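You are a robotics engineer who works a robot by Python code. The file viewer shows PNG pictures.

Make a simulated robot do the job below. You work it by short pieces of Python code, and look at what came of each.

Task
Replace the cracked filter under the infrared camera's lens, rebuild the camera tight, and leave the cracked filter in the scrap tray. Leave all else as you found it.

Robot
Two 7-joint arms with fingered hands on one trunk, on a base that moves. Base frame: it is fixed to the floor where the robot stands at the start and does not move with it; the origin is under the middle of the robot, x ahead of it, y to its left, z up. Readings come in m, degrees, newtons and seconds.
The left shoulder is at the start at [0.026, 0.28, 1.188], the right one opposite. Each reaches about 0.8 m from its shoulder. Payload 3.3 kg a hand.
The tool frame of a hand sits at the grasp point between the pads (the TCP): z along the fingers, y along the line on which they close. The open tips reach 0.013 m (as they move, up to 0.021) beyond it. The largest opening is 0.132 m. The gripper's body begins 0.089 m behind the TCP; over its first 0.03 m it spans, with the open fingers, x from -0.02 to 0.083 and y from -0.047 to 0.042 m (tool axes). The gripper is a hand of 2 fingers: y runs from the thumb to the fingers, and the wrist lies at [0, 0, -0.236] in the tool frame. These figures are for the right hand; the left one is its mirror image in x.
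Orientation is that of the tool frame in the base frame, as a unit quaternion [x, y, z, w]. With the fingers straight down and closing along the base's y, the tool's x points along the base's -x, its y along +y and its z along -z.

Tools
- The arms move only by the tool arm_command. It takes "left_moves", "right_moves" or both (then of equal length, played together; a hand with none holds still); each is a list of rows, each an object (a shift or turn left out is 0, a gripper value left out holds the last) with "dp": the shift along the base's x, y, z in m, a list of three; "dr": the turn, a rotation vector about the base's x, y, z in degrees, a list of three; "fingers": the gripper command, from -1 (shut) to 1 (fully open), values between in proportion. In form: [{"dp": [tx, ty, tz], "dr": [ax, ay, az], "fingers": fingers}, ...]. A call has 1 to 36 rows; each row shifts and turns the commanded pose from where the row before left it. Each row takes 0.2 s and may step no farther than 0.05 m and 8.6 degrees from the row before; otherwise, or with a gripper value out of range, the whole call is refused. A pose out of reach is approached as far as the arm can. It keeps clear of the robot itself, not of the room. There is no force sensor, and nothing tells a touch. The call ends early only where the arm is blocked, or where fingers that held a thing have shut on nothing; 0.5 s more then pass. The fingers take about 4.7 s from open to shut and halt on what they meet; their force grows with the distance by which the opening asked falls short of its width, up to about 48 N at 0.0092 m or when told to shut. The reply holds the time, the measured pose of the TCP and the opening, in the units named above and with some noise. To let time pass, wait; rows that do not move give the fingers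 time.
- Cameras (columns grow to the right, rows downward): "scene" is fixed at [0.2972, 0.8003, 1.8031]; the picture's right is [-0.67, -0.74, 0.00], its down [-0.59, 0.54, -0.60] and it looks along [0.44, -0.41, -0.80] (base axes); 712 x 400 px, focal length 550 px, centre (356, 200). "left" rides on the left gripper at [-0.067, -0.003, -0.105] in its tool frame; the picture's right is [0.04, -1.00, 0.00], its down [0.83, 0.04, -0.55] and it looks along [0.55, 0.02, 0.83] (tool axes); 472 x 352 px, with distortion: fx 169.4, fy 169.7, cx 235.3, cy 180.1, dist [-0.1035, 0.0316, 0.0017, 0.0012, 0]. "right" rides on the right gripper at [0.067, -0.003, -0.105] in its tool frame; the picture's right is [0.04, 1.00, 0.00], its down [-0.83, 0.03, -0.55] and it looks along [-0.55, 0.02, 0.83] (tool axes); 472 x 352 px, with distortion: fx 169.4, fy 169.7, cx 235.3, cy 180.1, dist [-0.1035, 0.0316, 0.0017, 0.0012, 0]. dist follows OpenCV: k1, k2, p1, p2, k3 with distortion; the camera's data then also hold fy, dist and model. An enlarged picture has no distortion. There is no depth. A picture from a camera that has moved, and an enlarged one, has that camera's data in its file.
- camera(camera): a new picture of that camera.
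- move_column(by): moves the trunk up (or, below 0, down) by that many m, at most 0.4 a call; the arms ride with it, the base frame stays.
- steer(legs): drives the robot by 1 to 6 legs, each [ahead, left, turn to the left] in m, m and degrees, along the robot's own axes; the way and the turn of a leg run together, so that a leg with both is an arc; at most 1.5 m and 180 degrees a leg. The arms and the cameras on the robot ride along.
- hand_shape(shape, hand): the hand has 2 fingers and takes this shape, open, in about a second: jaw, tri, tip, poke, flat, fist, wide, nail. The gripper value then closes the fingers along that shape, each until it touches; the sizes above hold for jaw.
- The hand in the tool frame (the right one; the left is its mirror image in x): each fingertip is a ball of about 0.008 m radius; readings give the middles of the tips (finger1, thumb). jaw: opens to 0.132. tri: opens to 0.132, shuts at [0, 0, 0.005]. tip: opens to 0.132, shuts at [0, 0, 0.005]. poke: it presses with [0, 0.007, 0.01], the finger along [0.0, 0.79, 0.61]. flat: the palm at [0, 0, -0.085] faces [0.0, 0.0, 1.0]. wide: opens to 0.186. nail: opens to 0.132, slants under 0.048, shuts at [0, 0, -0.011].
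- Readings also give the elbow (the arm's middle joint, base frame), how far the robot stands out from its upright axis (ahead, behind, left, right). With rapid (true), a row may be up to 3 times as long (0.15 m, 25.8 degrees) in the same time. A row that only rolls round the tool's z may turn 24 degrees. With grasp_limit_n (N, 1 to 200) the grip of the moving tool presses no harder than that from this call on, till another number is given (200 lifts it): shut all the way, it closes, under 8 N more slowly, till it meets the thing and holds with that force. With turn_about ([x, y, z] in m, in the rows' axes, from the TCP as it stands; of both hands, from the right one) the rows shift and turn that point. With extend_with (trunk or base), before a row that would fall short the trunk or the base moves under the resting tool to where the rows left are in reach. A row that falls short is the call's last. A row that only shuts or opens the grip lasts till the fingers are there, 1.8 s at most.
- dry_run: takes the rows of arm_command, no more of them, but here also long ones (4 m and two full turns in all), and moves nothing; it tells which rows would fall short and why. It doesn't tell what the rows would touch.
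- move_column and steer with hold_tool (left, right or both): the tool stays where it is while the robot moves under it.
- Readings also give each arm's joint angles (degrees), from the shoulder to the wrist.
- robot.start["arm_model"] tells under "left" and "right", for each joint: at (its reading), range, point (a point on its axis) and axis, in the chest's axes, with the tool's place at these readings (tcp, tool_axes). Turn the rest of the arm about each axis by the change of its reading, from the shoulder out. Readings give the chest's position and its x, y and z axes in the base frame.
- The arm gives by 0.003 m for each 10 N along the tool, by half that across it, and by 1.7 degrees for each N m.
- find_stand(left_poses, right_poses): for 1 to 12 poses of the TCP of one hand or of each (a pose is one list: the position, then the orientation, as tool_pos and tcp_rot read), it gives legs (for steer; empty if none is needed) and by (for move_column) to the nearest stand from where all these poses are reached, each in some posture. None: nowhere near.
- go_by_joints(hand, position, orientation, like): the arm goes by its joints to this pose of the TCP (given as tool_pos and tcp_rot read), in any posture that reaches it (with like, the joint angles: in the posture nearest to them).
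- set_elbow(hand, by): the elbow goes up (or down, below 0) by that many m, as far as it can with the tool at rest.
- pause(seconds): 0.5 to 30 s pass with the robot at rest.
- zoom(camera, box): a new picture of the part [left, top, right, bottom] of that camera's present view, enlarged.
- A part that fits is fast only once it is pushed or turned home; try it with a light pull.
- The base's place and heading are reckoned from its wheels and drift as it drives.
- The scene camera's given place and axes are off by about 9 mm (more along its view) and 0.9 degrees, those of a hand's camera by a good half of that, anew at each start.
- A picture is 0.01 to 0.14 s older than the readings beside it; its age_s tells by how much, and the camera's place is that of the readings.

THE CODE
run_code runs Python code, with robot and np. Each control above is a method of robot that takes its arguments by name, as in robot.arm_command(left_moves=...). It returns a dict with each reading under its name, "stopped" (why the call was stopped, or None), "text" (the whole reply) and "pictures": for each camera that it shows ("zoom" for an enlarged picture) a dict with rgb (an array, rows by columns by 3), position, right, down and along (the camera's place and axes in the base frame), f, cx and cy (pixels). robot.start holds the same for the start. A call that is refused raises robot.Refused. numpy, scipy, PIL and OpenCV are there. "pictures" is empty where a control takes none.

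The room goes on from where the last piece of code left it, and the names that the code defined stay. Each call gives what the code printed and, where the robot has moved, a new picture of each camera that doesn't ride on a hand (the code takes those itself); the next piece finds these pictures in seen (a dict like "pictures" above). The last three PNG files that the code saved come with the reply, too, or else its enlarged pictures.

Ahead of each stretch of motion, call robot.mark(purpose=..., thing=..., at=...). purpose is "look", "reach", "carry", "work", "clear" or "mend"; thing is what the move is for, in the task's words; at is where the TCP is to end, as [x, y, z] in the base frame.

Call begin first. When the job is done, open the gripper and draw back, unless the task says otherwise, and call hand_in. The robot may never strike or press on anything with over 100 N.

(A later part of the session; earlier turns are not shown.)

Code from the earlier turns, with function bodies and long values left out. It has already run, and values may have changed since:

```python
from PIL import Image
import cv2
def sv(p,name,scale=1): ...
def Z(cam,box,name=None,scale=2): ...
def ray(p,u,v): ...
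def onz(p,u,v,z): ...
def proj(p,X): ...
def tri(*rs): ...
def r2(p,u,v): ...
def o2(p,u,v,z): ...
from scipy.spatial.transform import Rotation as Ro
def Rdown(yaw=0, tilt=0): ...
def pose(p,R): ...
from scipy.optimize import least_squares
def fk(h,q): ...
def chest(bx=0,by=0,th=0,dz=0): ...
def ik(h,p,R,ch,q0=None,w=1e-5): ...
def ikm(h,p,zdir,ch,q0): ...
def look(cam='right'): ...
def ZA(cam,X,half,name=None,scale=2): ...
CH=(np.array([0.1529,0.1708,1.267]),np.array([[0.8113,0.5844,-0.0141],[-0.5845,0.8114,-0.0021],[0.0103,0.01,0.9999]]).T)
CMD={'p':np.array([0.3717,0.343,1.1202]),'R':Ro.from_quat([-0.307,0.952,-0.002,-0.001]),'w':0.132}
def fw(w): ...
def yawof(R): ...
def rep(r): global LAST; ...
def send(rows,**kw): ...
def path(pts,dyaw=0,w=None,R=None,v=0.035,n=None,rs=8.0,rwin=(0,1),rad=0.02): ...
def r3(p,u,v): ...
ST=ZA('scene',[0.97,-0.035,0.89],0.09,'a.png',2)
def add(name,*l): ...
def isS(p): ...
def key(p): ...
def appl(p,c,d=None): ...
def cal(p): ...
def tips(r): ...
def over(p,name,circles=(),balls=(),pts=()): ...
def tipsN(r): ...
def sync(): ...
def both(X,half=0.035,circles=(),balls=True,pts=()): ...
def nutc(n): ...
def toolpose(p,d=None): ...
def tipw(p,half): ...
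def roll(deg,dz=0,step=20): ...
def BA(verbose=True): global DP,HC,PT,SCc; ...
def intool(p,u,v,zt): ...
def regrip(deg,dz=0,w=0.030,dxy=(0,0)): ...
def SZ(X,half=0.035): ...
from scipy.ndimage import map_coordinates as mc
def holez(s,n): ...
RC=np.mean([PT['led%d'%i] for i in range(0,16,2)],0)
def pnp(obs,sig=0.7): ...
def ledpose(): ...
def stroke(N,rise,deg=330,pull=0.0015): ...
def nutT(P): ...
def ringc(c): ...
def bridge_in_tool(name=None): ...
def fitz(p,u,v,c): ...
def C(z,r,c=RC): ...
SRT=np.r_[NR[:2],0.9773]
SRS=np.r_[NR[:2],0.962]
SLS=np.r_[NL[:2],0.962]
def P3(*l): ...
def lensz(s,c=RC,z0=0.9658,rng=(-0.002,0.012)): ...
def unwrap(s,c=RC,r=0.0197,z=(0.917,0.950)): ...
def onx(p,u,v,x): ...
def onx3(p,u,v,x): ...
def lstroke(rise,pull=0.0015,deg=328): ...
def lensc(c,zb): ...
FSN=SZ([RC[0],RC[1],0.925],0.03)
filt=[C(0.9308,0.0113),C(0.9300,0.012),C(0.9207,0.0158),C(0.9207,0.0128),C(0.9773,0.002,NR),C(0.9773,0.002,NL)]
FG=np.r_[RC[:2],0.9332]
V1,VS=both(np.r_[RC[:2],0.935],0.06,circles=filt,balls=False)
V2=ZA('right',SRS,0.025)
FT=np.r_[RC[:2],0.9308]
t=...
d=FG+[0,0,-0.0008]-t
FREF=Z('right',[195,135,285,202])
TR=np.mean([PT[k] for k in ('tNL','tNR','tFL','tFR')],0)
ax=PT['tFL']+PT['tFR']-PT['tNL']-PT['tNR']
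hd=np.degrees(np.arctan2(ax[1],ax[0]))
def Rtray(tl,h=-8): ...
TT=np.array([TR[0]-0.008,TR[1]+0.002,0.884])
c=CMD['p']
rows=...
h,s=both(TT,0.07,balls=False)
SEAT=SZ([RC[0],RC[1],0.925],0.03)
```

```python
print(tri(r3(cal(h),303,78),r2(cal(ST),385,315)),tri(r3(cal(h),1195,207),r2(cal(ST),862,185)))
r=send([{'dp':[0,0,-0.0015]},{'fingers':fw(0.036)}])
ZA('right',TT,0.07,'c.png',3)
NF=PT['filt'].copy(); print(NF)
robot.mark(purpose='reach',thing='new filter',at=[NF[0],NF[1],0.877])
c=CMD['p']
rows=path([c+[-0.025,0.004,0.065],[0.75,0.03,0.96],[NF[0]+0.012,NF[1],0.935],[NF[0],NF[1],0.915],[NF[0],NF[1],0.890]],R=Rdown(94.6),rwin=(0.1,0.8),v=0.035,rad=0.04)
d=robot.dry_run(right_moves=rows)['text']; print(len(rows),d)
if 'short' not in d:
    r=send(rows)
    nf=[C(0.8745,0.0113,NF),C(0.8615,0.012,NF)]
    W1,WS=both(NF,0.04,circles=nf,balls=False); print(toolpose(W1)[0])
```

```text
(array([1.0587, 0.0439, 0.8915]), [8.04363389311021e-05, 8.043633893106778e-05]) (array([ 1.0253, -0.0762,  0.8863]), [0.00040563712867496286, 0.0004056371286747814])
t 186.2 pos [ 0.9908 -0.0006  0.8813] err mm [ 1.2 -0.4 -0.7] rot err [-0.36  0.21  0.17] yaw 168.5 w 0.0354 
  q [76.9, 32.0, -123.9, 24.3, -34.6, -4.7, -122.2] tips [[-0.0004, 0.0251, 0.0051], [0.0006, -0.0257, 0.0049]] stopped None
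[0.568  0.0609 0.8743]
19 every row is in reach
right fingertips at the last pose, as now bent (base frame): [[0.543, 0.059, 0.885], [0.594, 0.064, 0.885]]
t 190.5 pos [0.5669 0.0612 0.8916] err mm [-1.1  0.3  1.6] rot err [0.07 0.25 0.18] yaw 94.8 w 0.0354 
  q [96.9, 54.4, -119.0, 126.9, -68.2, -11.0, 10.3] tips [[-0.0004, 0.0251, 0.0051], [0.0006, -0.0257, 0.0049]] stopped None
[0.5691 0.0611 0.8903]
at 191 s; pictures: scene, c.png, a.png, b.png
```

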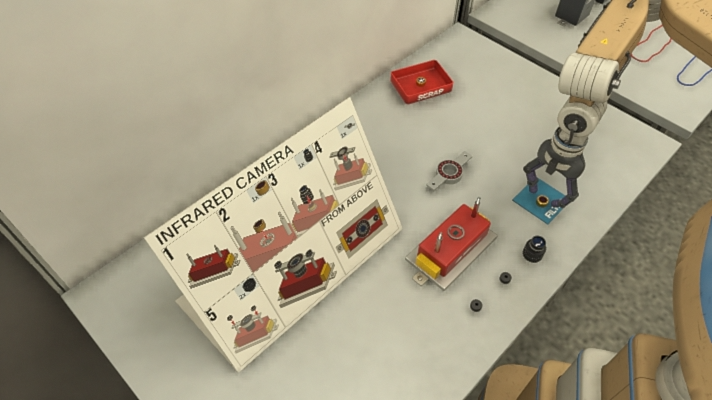

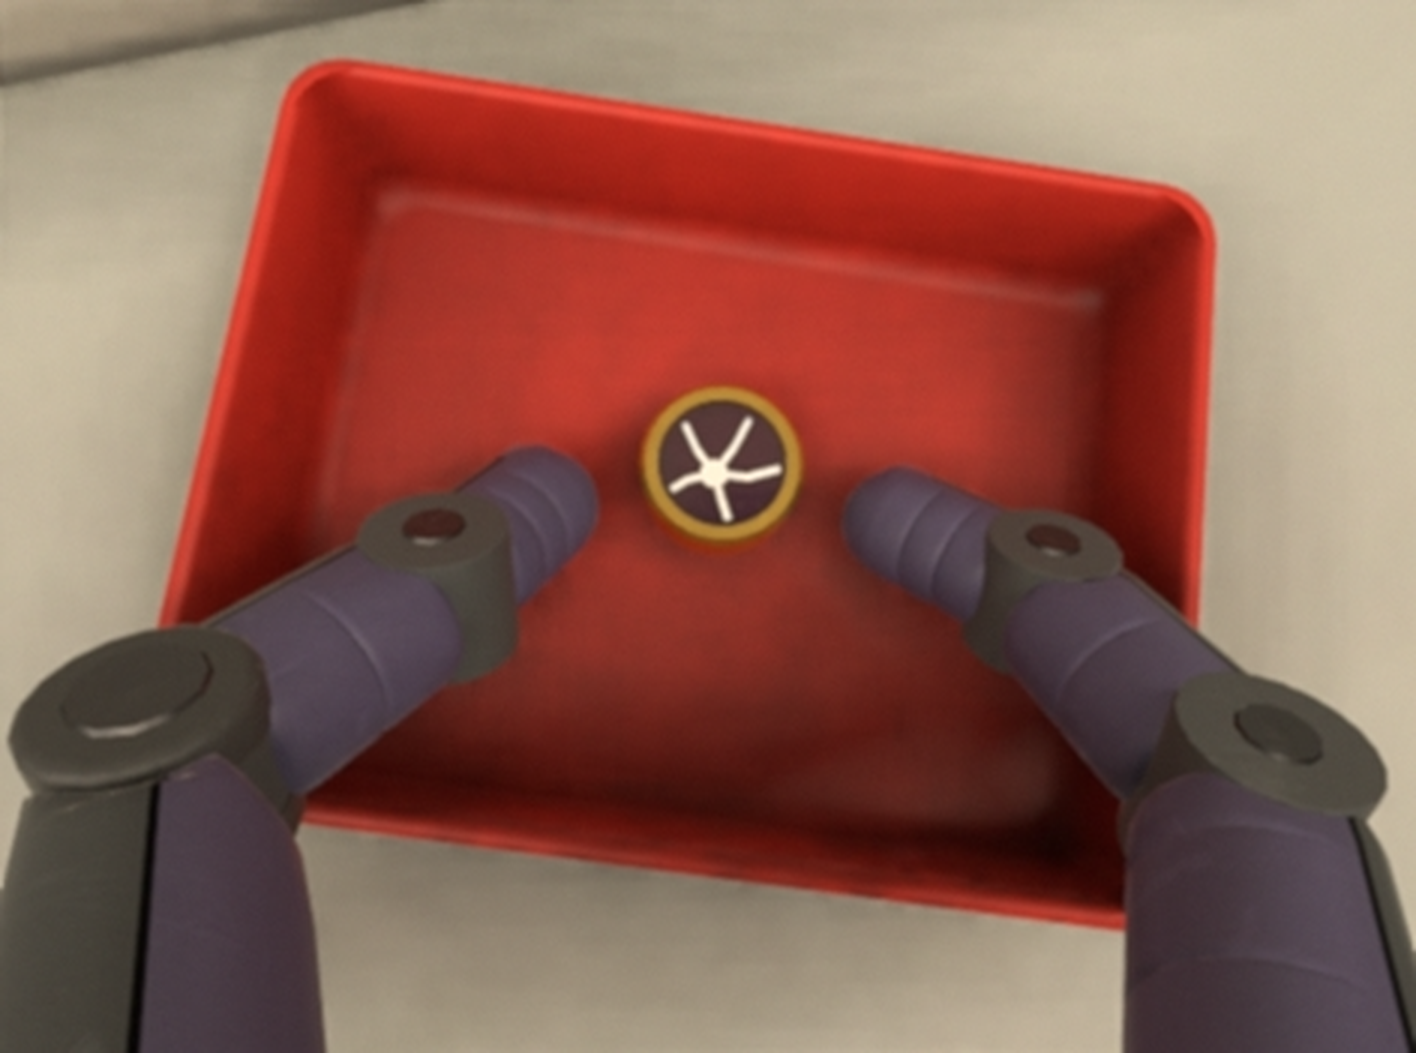

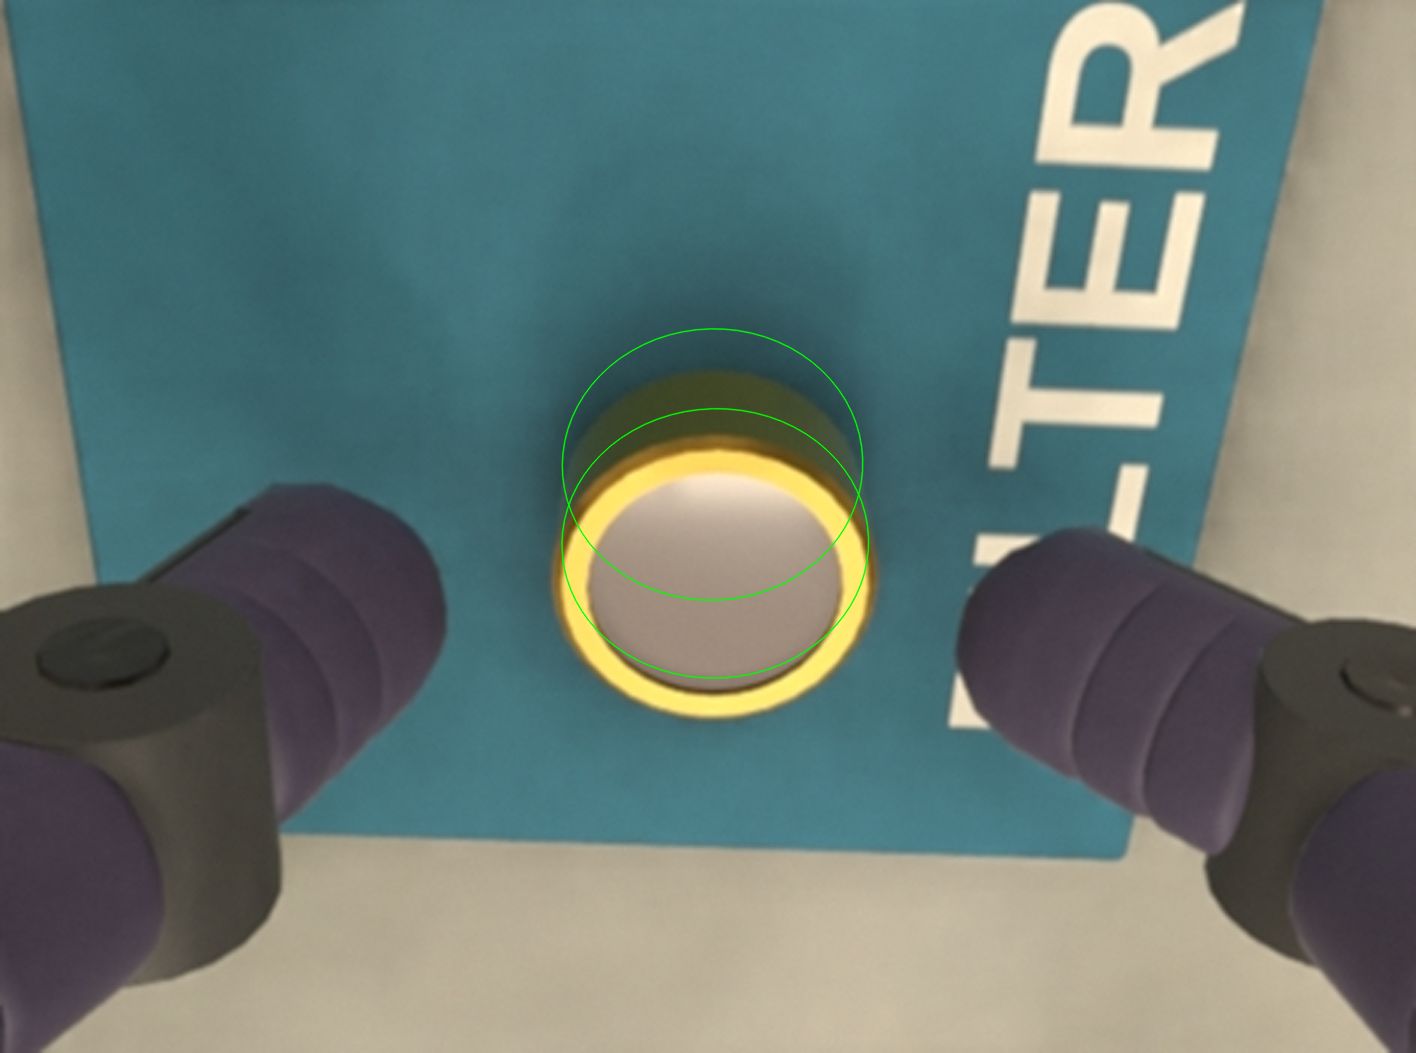

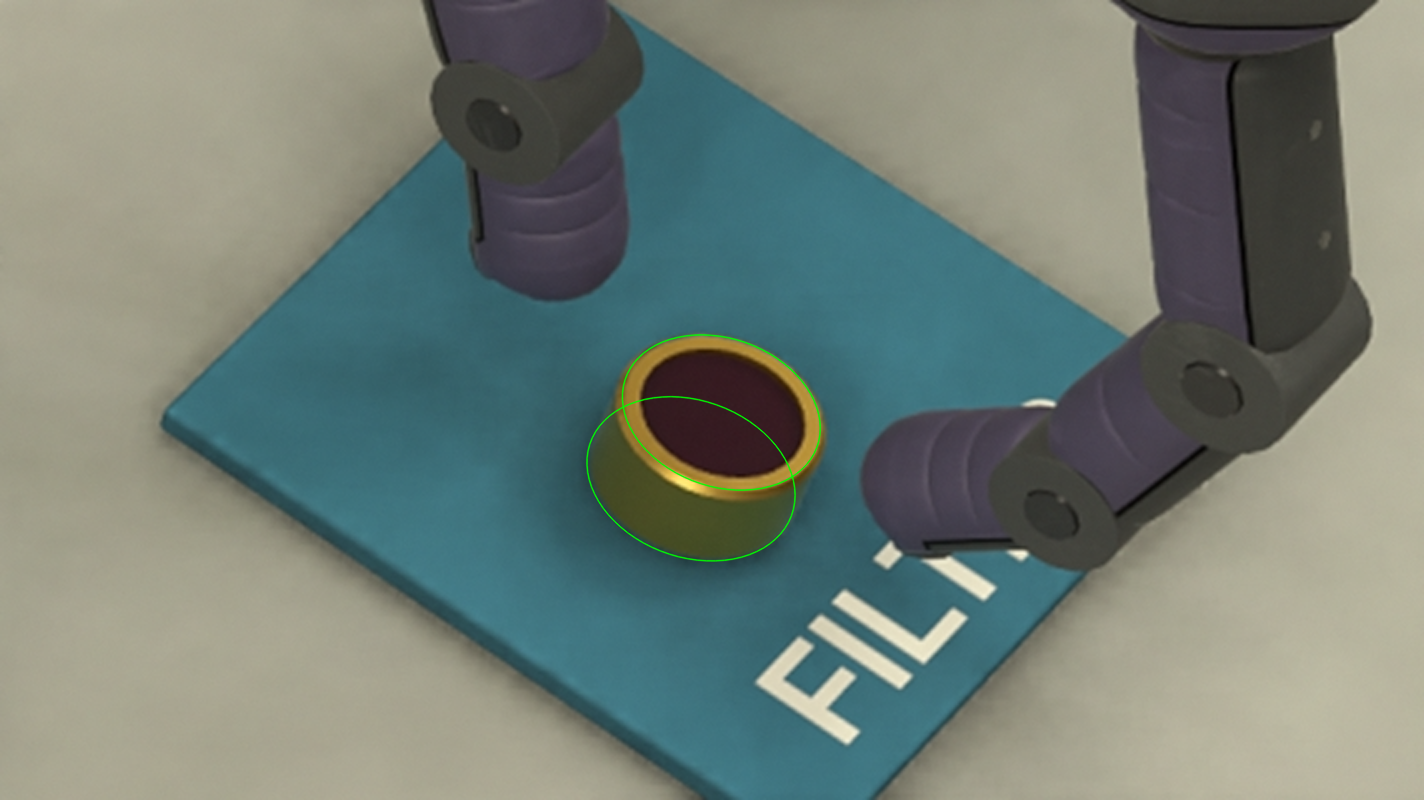

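```python
def ring_in_tool(p,x0,r,sign=-1,amask=None,free_r=False,tilt=False,name=None,chan=lambda im:im.astype(float).mean(2),win=0.002,extra=None):
    """fit a circle (axis along tool z) to the strongest radial edges; x0: centre in the tool frame"""
    q=appl(p,HC); t,R=toolpose(p,np.zeros(6)); g=cv2.GaussianBlur(chan(p['rgb']),(0,0),0.7)
    a=np.radians(np.arange(0,360,4.0))
    if amask is not None: a=a[amask(a)]
    e=np.stack([np.cos(a),np.sin(a),0*a],1); x=np.r_[x0,r,0,0]
    def P(x,dr=0): return proj(q,t+R.apply(x[:3]+Ro.from_rotvec([x[4],x[5],0]).apply((x[3]+dr)*e)))
    for w in (win,win/2,0.0005):
        ds=np.linspace(-w,w,41); G=np.array([mc(g,(P(x,d)-.5).T[::-1],order=1) for d in ds])
        dG=sign*np.gradient(G,axis=0); k=dG.argmax(0); wt=np.clip(dG-0.6*dG.max(0),0,None); dr=(wt*ds[:,None]).sum(0)/(wt.sum(0)+1e-9)
        U=P(x,dr[:,None]); Nn=P(x,0.0005)-P(x,-0.0005); Nn/=np.linalg.norm(Nn,axis=1)[:,None]
        idx=[0,1,3] if free_r else [0,1,2]
        if tilt: idx=idx+[4,5]
        def f(y):
            xx=x.copy(); xx[idx]=y; Pn=P(xx); T=np.roll(Pn,-1,0)-np.roll(Pn,1,0)
            # normal of the projected curve
            ep=np.stack([-np.sin(a),np.cos(a),0*a],1)*1e-4; T=proj(q,t+R.apply(xx[:3]+Ro.from_rotvec([xx[4],xx[5],0]).apply(xx[3]*e+ep)))-Pn
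            T/=np.linalg.norm(T,axis=1)[:,None]; D=Pn-U; return D[:,0]*T[:,1]-D[:,1]*T[:,0]
        s=least_squares(f,x[idx],x_scale=0.001,loss='cauchy',f_scale=0.5); x[idx]=s.x
    print('ring in tool mm',(x[:4]*1000).round(2),'tilt',np.degrees(x[4:]).round(1),'mad %.2f'%np.median(np.abs(s.fun)))
    if name:
        im=cv2.resize(p['rgb'],None,fx=3,fy=3,interpolation=cv2.INTER_CUBIC)
        for u in P(x): cv2.circle(im,(int(u[0]*3),int(u[1]*3)),2,(0,255,0),-1)
        for dz,rr in (extra or []):
            xx=x.copy(); xx[:3]+=Ro.from_rotvec([x[4],x[5],0]).apply([0,0,dz]); xx[3]=rr
            for u in P(xx): cv2.circle(im,(int(u[0]*3),int(u[1]*3)),2,(0,255,255),-1)
        Image.fromarray(im).save(name)
    return x
gold=lambda im: im[...,1].astype(float)
side=lambda a: np.abs(np.sin(a))<0.93
t,R=toolpose(V1); xv=R.inv().apply(FT-t); print(xv)
ring_in_tool(V1,xv,0.0113,chan=gold,free_r=True,win=0.001)
x=ring_in_tool(FREF,[0,0,0.0016],0.0113,chan=gold,free_r=True,amask=side,win=0.001); RF=x[3]
t,R=toolpose(W1)
X,e=tri(r3(cal(W1),715,587),r2(cal(WS),723,412)); print(X,e,R.inv().apply(X-t)*1000)
x=ring_in_tool(W1,R.inv().apply(X-t),RF,chan=gold,name='a.png',win=0.001,extra=[(0.013,0.012)])
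```

```text
[-0.0011  0.0004  0.004 ]
ring in tool mm [-1.36  0.49  4.02 11.29] tilt [0. 0.] mad 0.12
ring in tool mm [-0.39  0.39  1.6  11.22] tilt [0. 0.] mad 0.27
[0.5675 0.0626 0.8768] [0.00031099067000806696, 0.0003109906700081697] [-1.5892  1.3964 13.5867]
ring in tool mm [-1.87  1.1  13.54 11.22] tilt [0. 0.] mad 0.07
at 191 s; pictures: a.png
```

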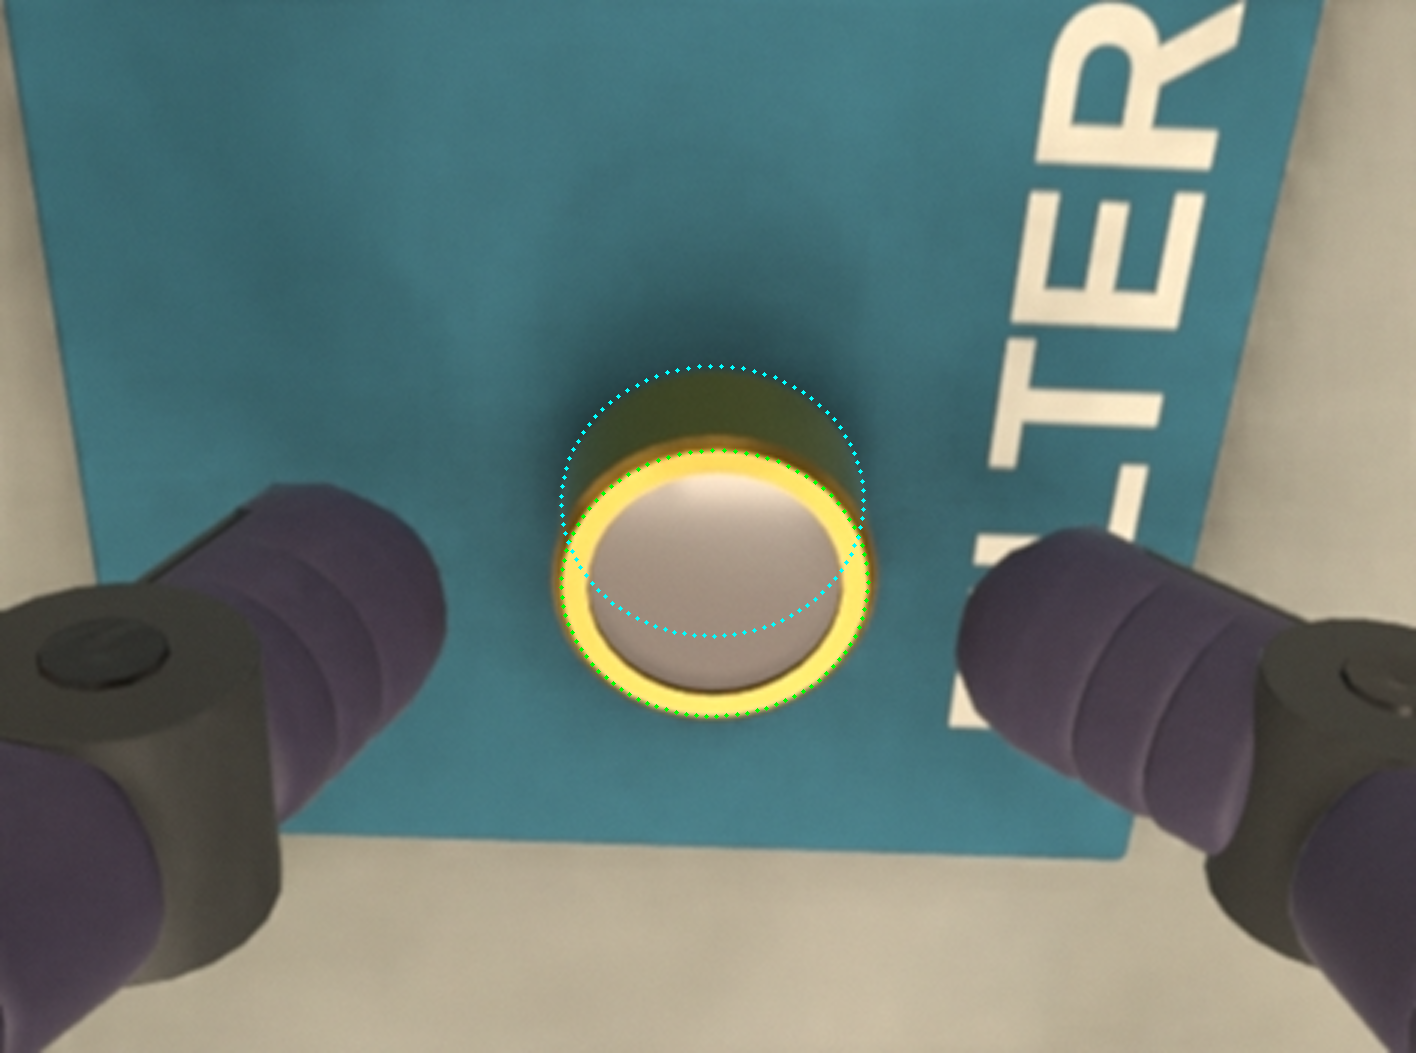

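```python
d=R.apply(x[:3]-[-0.0003,0.0003,0.0019]); print(d)
r=send([{'dp':[d[0]*0.7,d[1]*0.7,d[2]*0.4]},{'dp':[d[0]*0.3,d[1]*0.3,d[2]*0.4]},{'dp':[0,0,d[2]*0.2],'fingers':fw(0.031)}])
FB=[195,135,285,202]
x=ring_in_tool(Z('right',FB),[0,0,0.002],RF,chan=gold,name='a.png',win=0.001,amask=side)
e=x[:3]-[-0.0003,0.0003,0.0019]
if np.abs(e).max()<0.003:
    pre=[{'dp':R.apply(e).tolist()}] if np.abs(e).max()>0.0006 else []
    r=send(pre+[{'fingers':-1}],grasp_limit_n=10)
    x=ring_in_tool(Z('right',FB),[0,0,0.002],RF,chan=gold,name='b.png',win=0.001,amask=side,extra=[(0.0125,0.012)])
```

```text
[-0.001   0.0015 -0.0116]
t 192.4 pos [0.5674 0.0618 0.8787] err mm [ 0.4 -0.6  0.3] rot err [0.07 0.25 0.18] yaw 94.8 w 0.0319 
  q [94.5, 53.6, -119.4, 125.4, -66.7, -12.9, 9.4] tips [[0.0002, 0.0243, 0.0048], [-0.0006, -0.0241, 0.005]] stopped None
ring in tool mm [-0.28  0.43  1.84 11.22] tilt [0. 0.] mad 0.10
t 193.7 pos [0.567  0.0623 0.8783] err mm [-0.  -0.1 -0.1] rot err [0.07 0.25 0.18] yaw 94.8 w 0.0212 
  q [94.4, 53.5, -119.3, 125.4, -66.6, -12.9, 9.5] tips [[-0.0005, 0.0179, 0.0046], [-0.0001, -0.0188, 0.0036]] stopped None
ring in tool mm [ 0.76  0.57  1.11 11.22] tilt [0. 0.] mad 0.24
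at 194 s; pictures: scene, a.png, b.png
```

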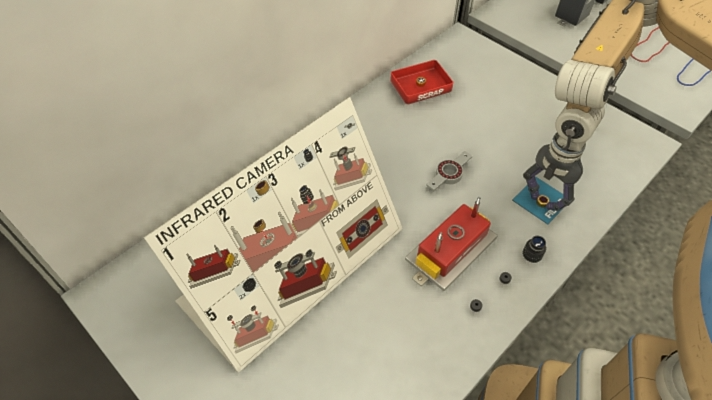

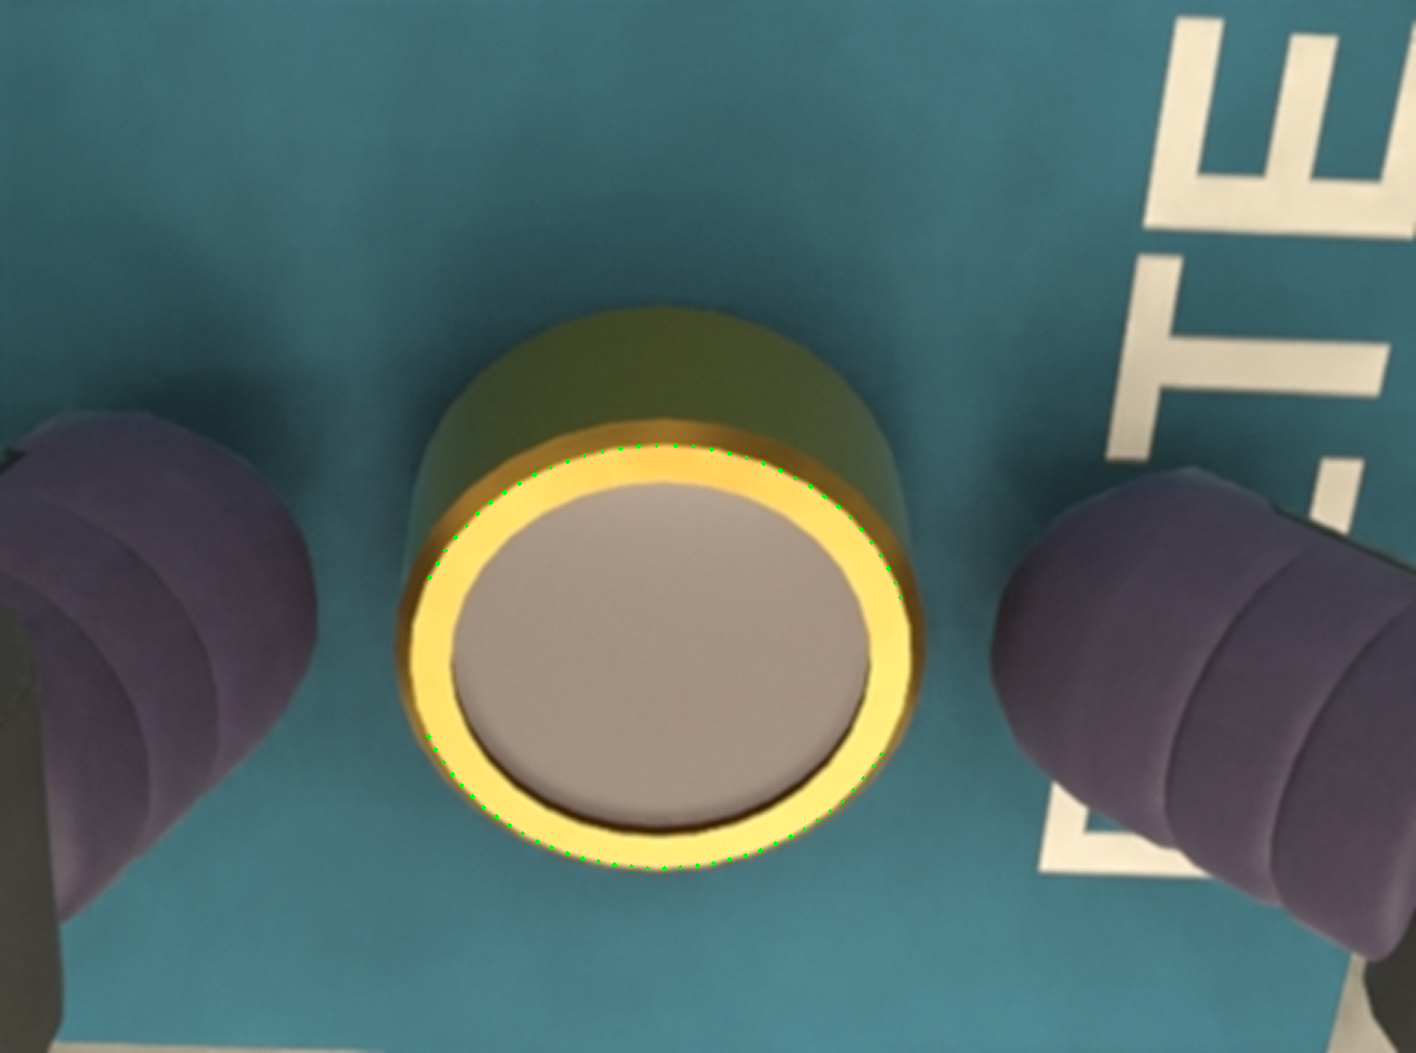

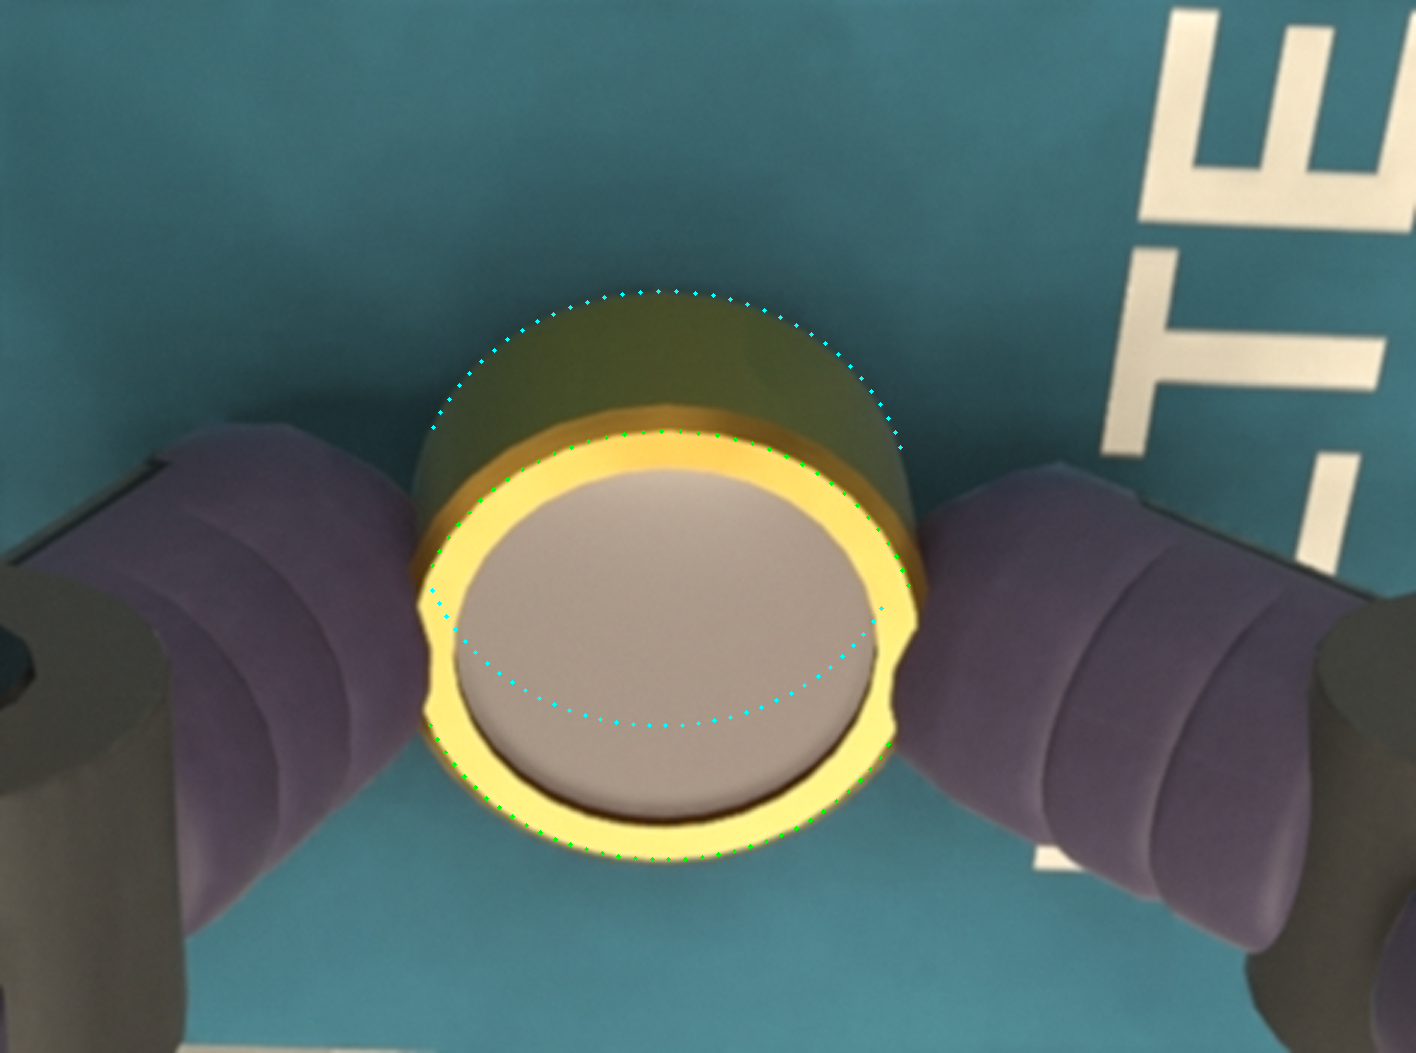

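```python
robot.mark(purpose='carry',thing='new filter',at=[RC[0],RC[1],0.9322])
c=CMD['p']
rows=path([c+[0,0.003,0.05],[0.595,0.17,1.015],[RC[0],RC[1],1.015],[RC[0],RC[1]+0.0005,0.9405]],v=0.028,rad=0.03)
d=robot.dry_run(right_moves=rows)['text']; print(len(rows),d)
if 'short' not in d:
    r=send(rows)
    Y0=Z('right',FB); x=ring_in_tool(Y0,x[:3],RF,chan=gold,name='c.png',win=0.001,amask=side,extra=[(0.0125,0.012)])
    Y1,YS=both(np.r_[RC[:2],0.935],0.06,circles=filt[2:],balls=False); print(toolpose(Y1)[0])
    YS=SZ([RC[0],RC[1],0.93],0.03); over(YS,'b.png',filt[2:])
```

```text
17 every row is in reach
right fingertips at the last pose, as now bent (base frame): [[0.595, 0.287, 0.935], [0.631, 0.29, 0.936]]
t 198.3 pos [0.6133 0.2896 0.9404] err mm [ 0.7  1.7 -0.1] rot err [0.07 0.25 0.18] yaw 94.8 w 0.0212 
  q [102.9, 11.1, -118.9, 78.0, -66.1, 17.1, 8.4] tips [[-0.0005, 0.0179, 0.0046], [0.0, -0.0183, 0.0046]] stopped None
ring in tool mm [ 0.93  0.39  1.23 11.22] tilt [0. 0.] mad 0.10
[0.612  0.2892 0.9416]
at 198 s; pictures: scene, c.png, a.png, b.png
```

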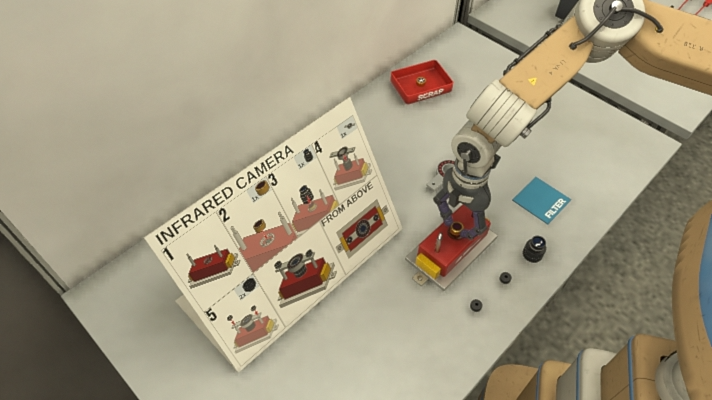

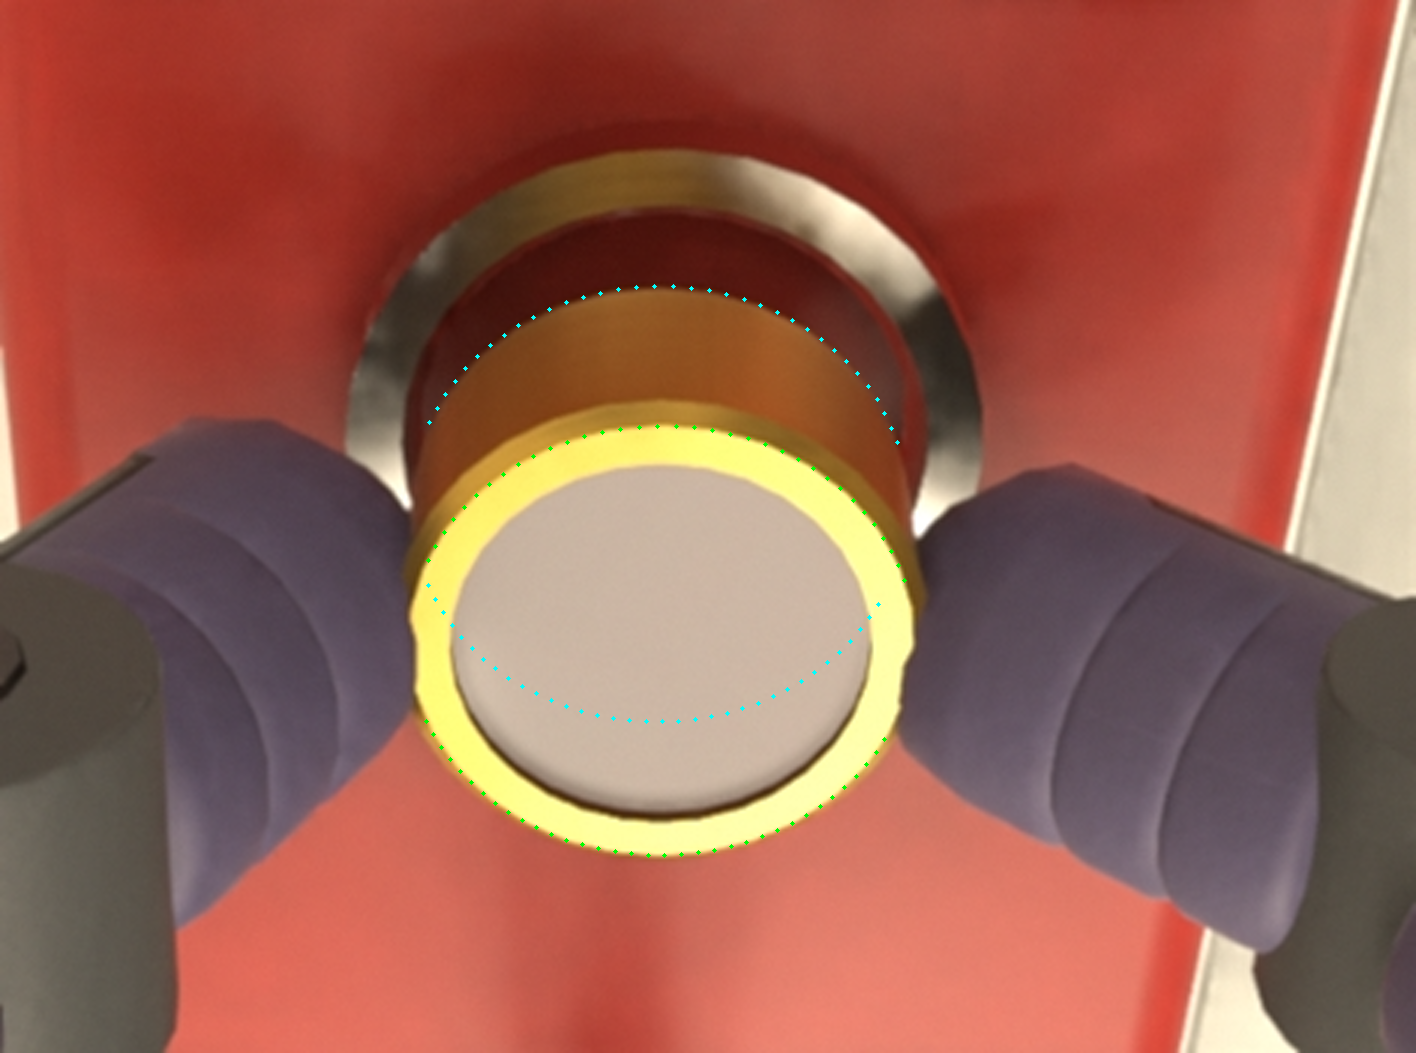

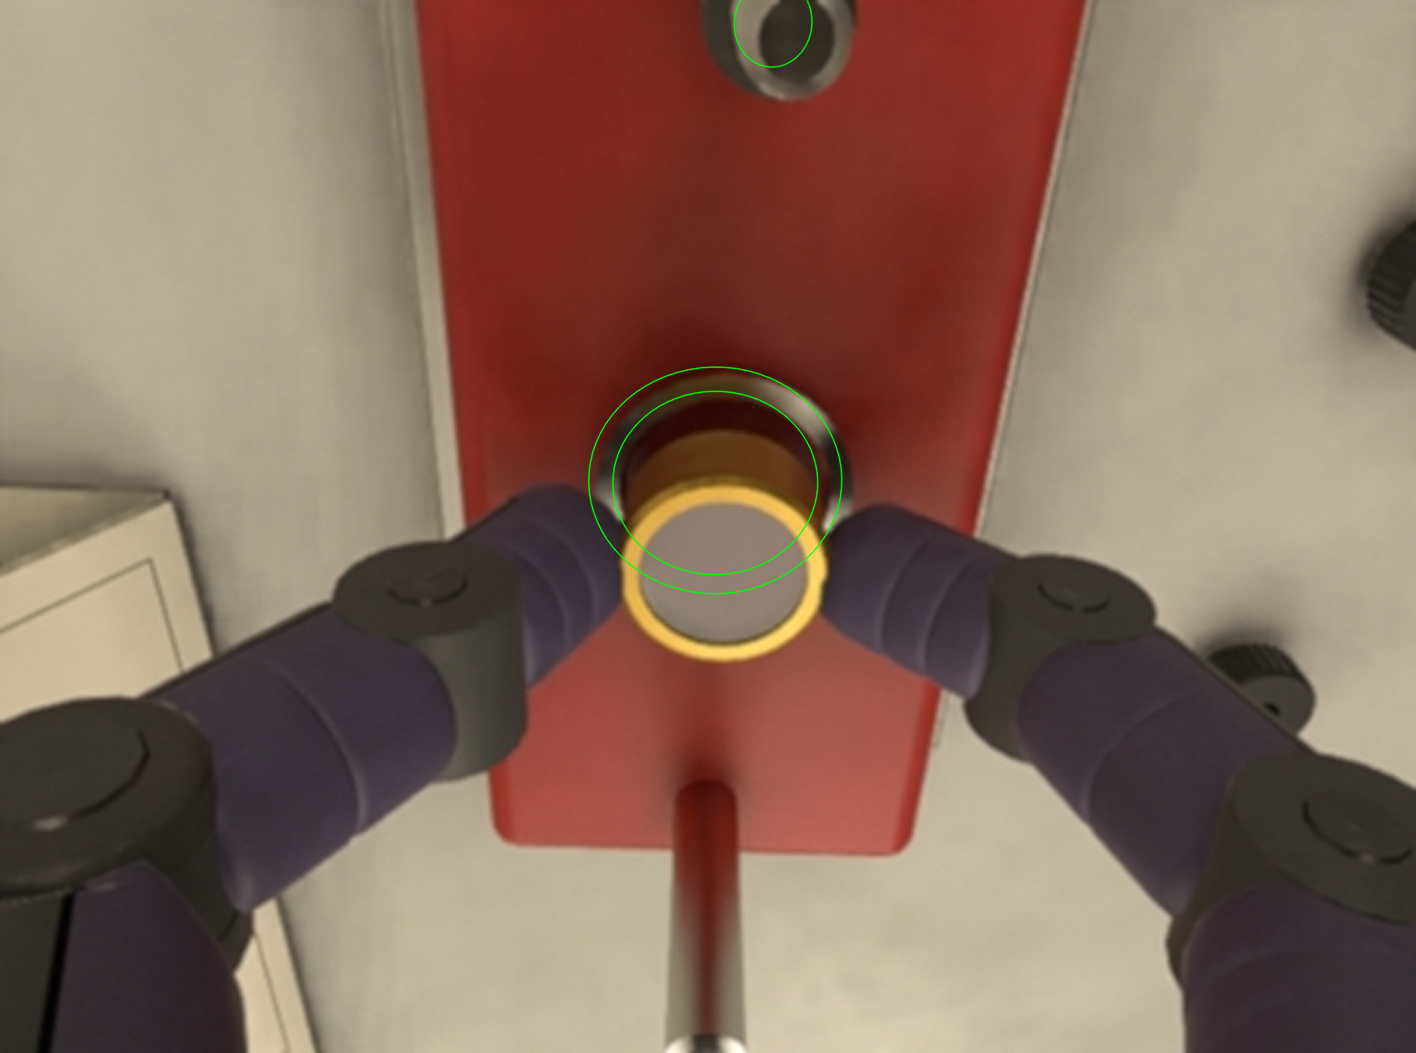

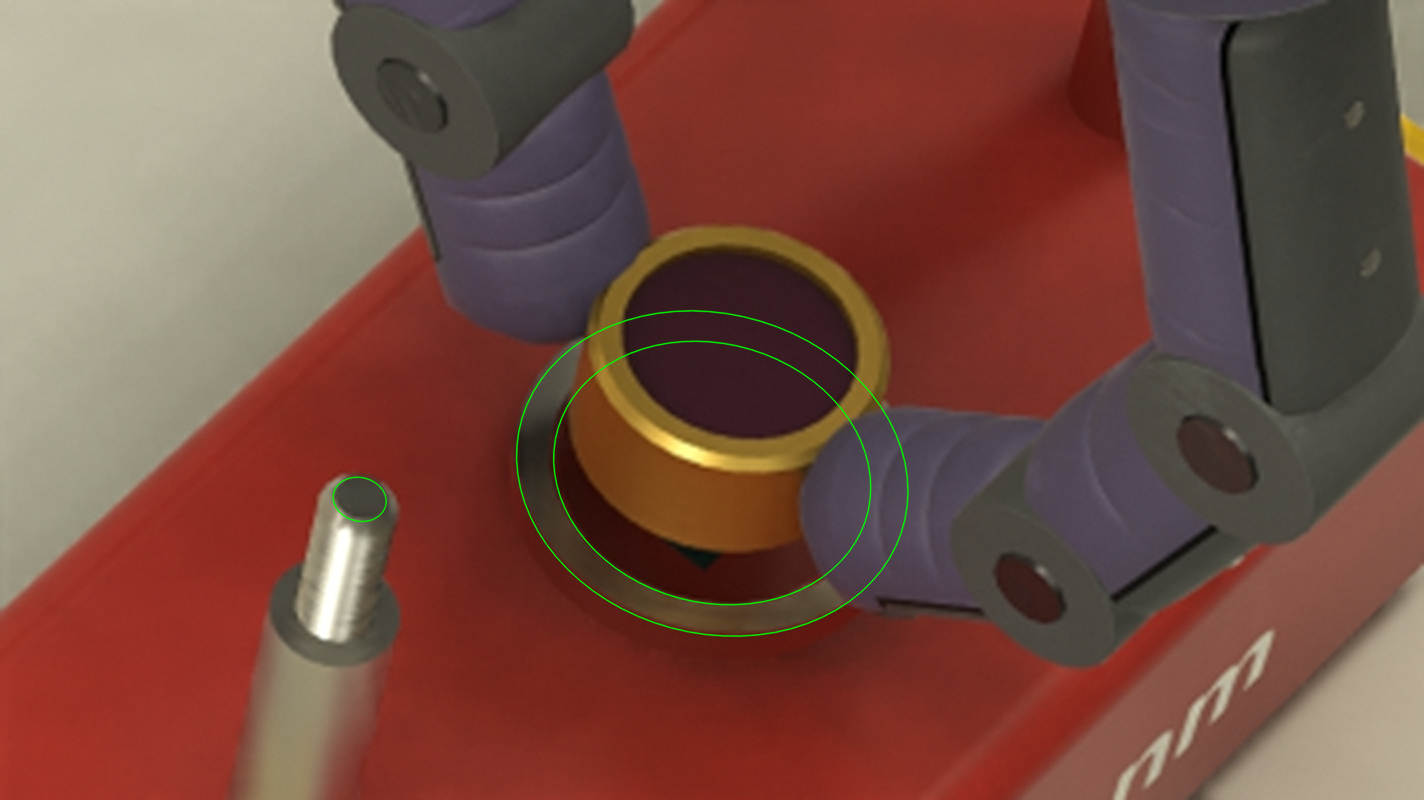

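```python
t,R=P3((Y1,SRT,795,38),(Y1,PT['brd'],167,497),(Y1,PT['brdi'],150,560),(Y1,SLS,706,1052))
Fw=t+R.apply(x[:3]); print(t,(Fw-FT)*1000)
X,e=tri(r3(cal(Y0),662,649),r2(cal(YS),741,342)); print((X-FT)*1000,e); print(fitz(YS,741,342,RC),fitz(FSN,730,382,RC))
grey=lambda im: 255*im[...,1].astype(float)/(im[...,0]+5.0)
front=lambda a: np.cos(a)>-0.1
xs=ring_in_tool(Y0,R.inv().apply(np.r_[RC[:2],0.921]-t),0.016,chan=grey,amask=front,win=0.0012,free_r=True,name='a.png')
xo=ring_in_tool(FREF,[-0.0004,0.0004,0.0114],0.016,chan=grey,amask=lambda a:np.cos(a)>0.25,win=0.0012,free_r=True)
print(R.apply(x[:3]-xs[:3])*1000)
```

```text
pnp n 4 rms 0.99 d [ 1.4 -0.5  0.6  0.4  2.4  0.4]
[0.6132 0.2887 0.9422] [ 0.2128  0.3334 10.1373]
[0.123  0.6868 9.2838] [2.331432393693107e-05, 2.331432393719448e-05]
(array([0.6128, 0.2875, 0.9393]), [0.00022031020594234435, 0.000220310205942142]) (array([0.6126, 0.2874, 0.9304]), [4.7149003237568815e-06, 4.714900323645799e-06])
ring in tool mm [ 0.58  0.85 21.16 16.14] tilt [0. 0.] mad 0.38
ring in tool mm [ 0.14  0.12 11.4  15.76] tilt [0. 0.] mad 0.36
[ 0.5807 -0.3541 19.934 ]
at 198 s; pictures: a.png
```

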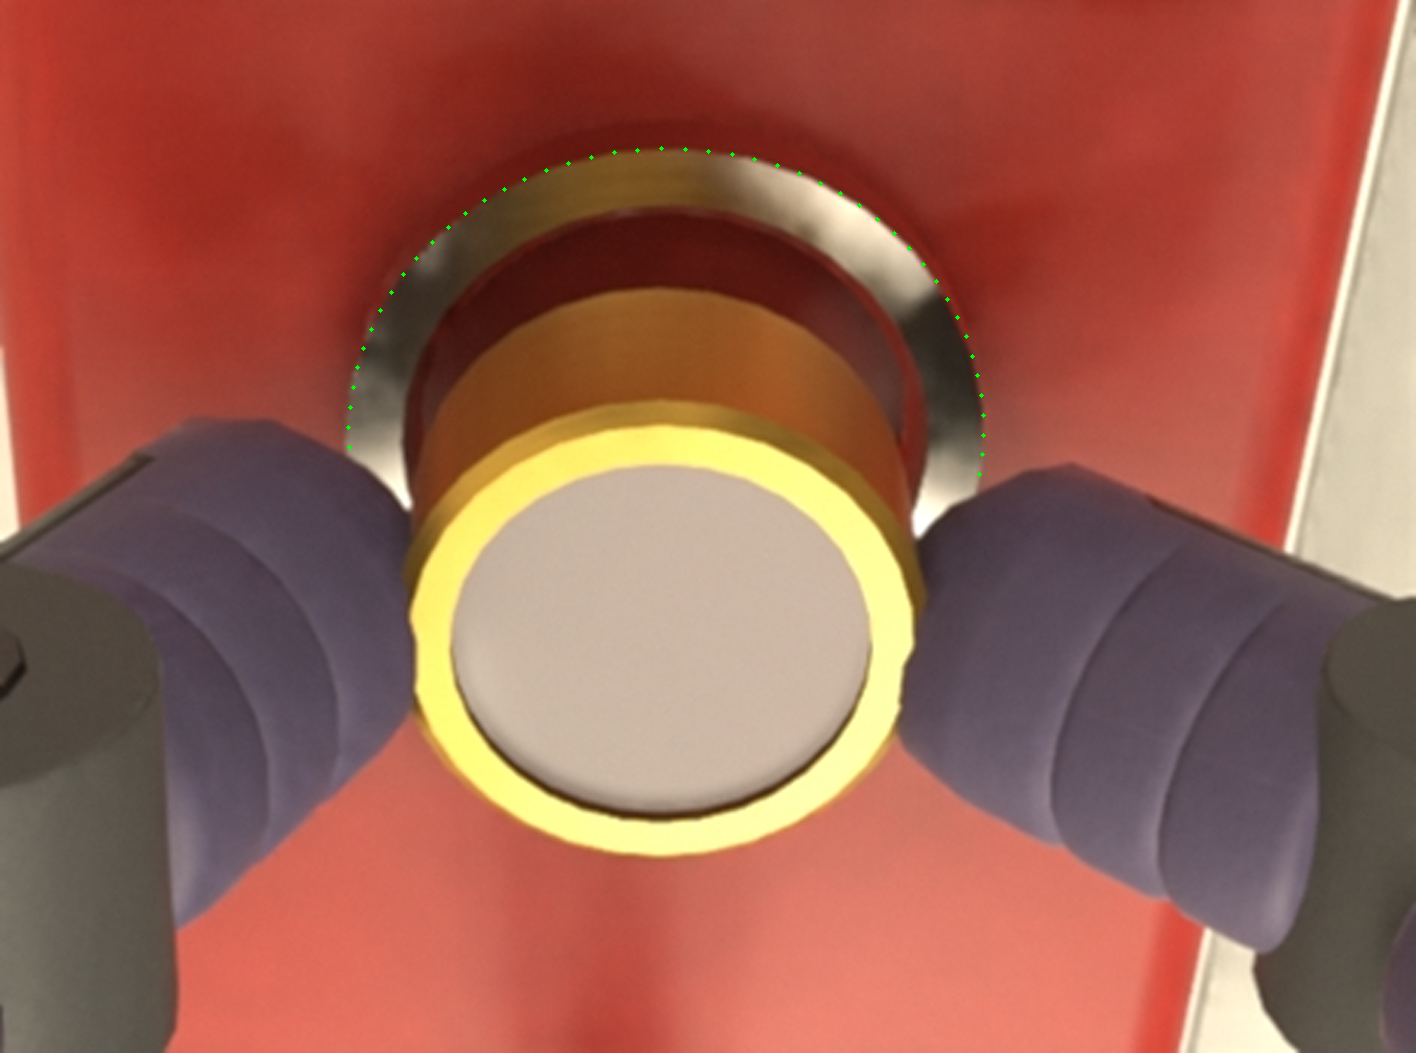

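```python
CMD['p']=np.array([0.6131,0.2887,0.9415])
r=send([{'dp':[-0.0003,-0.0001,-0.003]},{'dp':[0,0,-0.003]},{'dp':[0,0,-0.002]},{'dp':[0,0,-0.0015]},{'dp':[0,0,-0.001]}])
Y2=Z('right',FB); x=ring_in_tool(Y2,x[:3],RF,chan=gold,name='a.png',win=0.001,amask=side)
s=SZ([RC[0],RC[1],0.925],0.03); over(s,'b.png',filt); over(FSN,'c.png',filt)
```

```text
t 199.8 pos [0.6122 0.2896 0.933 ] err mm [-0.6  1.   2. ] rot err [0.15 0.33 0.18] yaw 94.8 w 0.023 
  q [101.7, 11.0, -119.2, 77.4, -65.4, 16.5, 8.1] tips [[0.0002, 0.0176, 0.0043], [-0.0006, -0.0175, 0.0033]] stopped None
ring in tool mm [ 0.52  0.41  1.34 11.22] tilt [0. 0.] mad 0.18
at 200 s; pictures: scene, a.png, b.png, c.png
```

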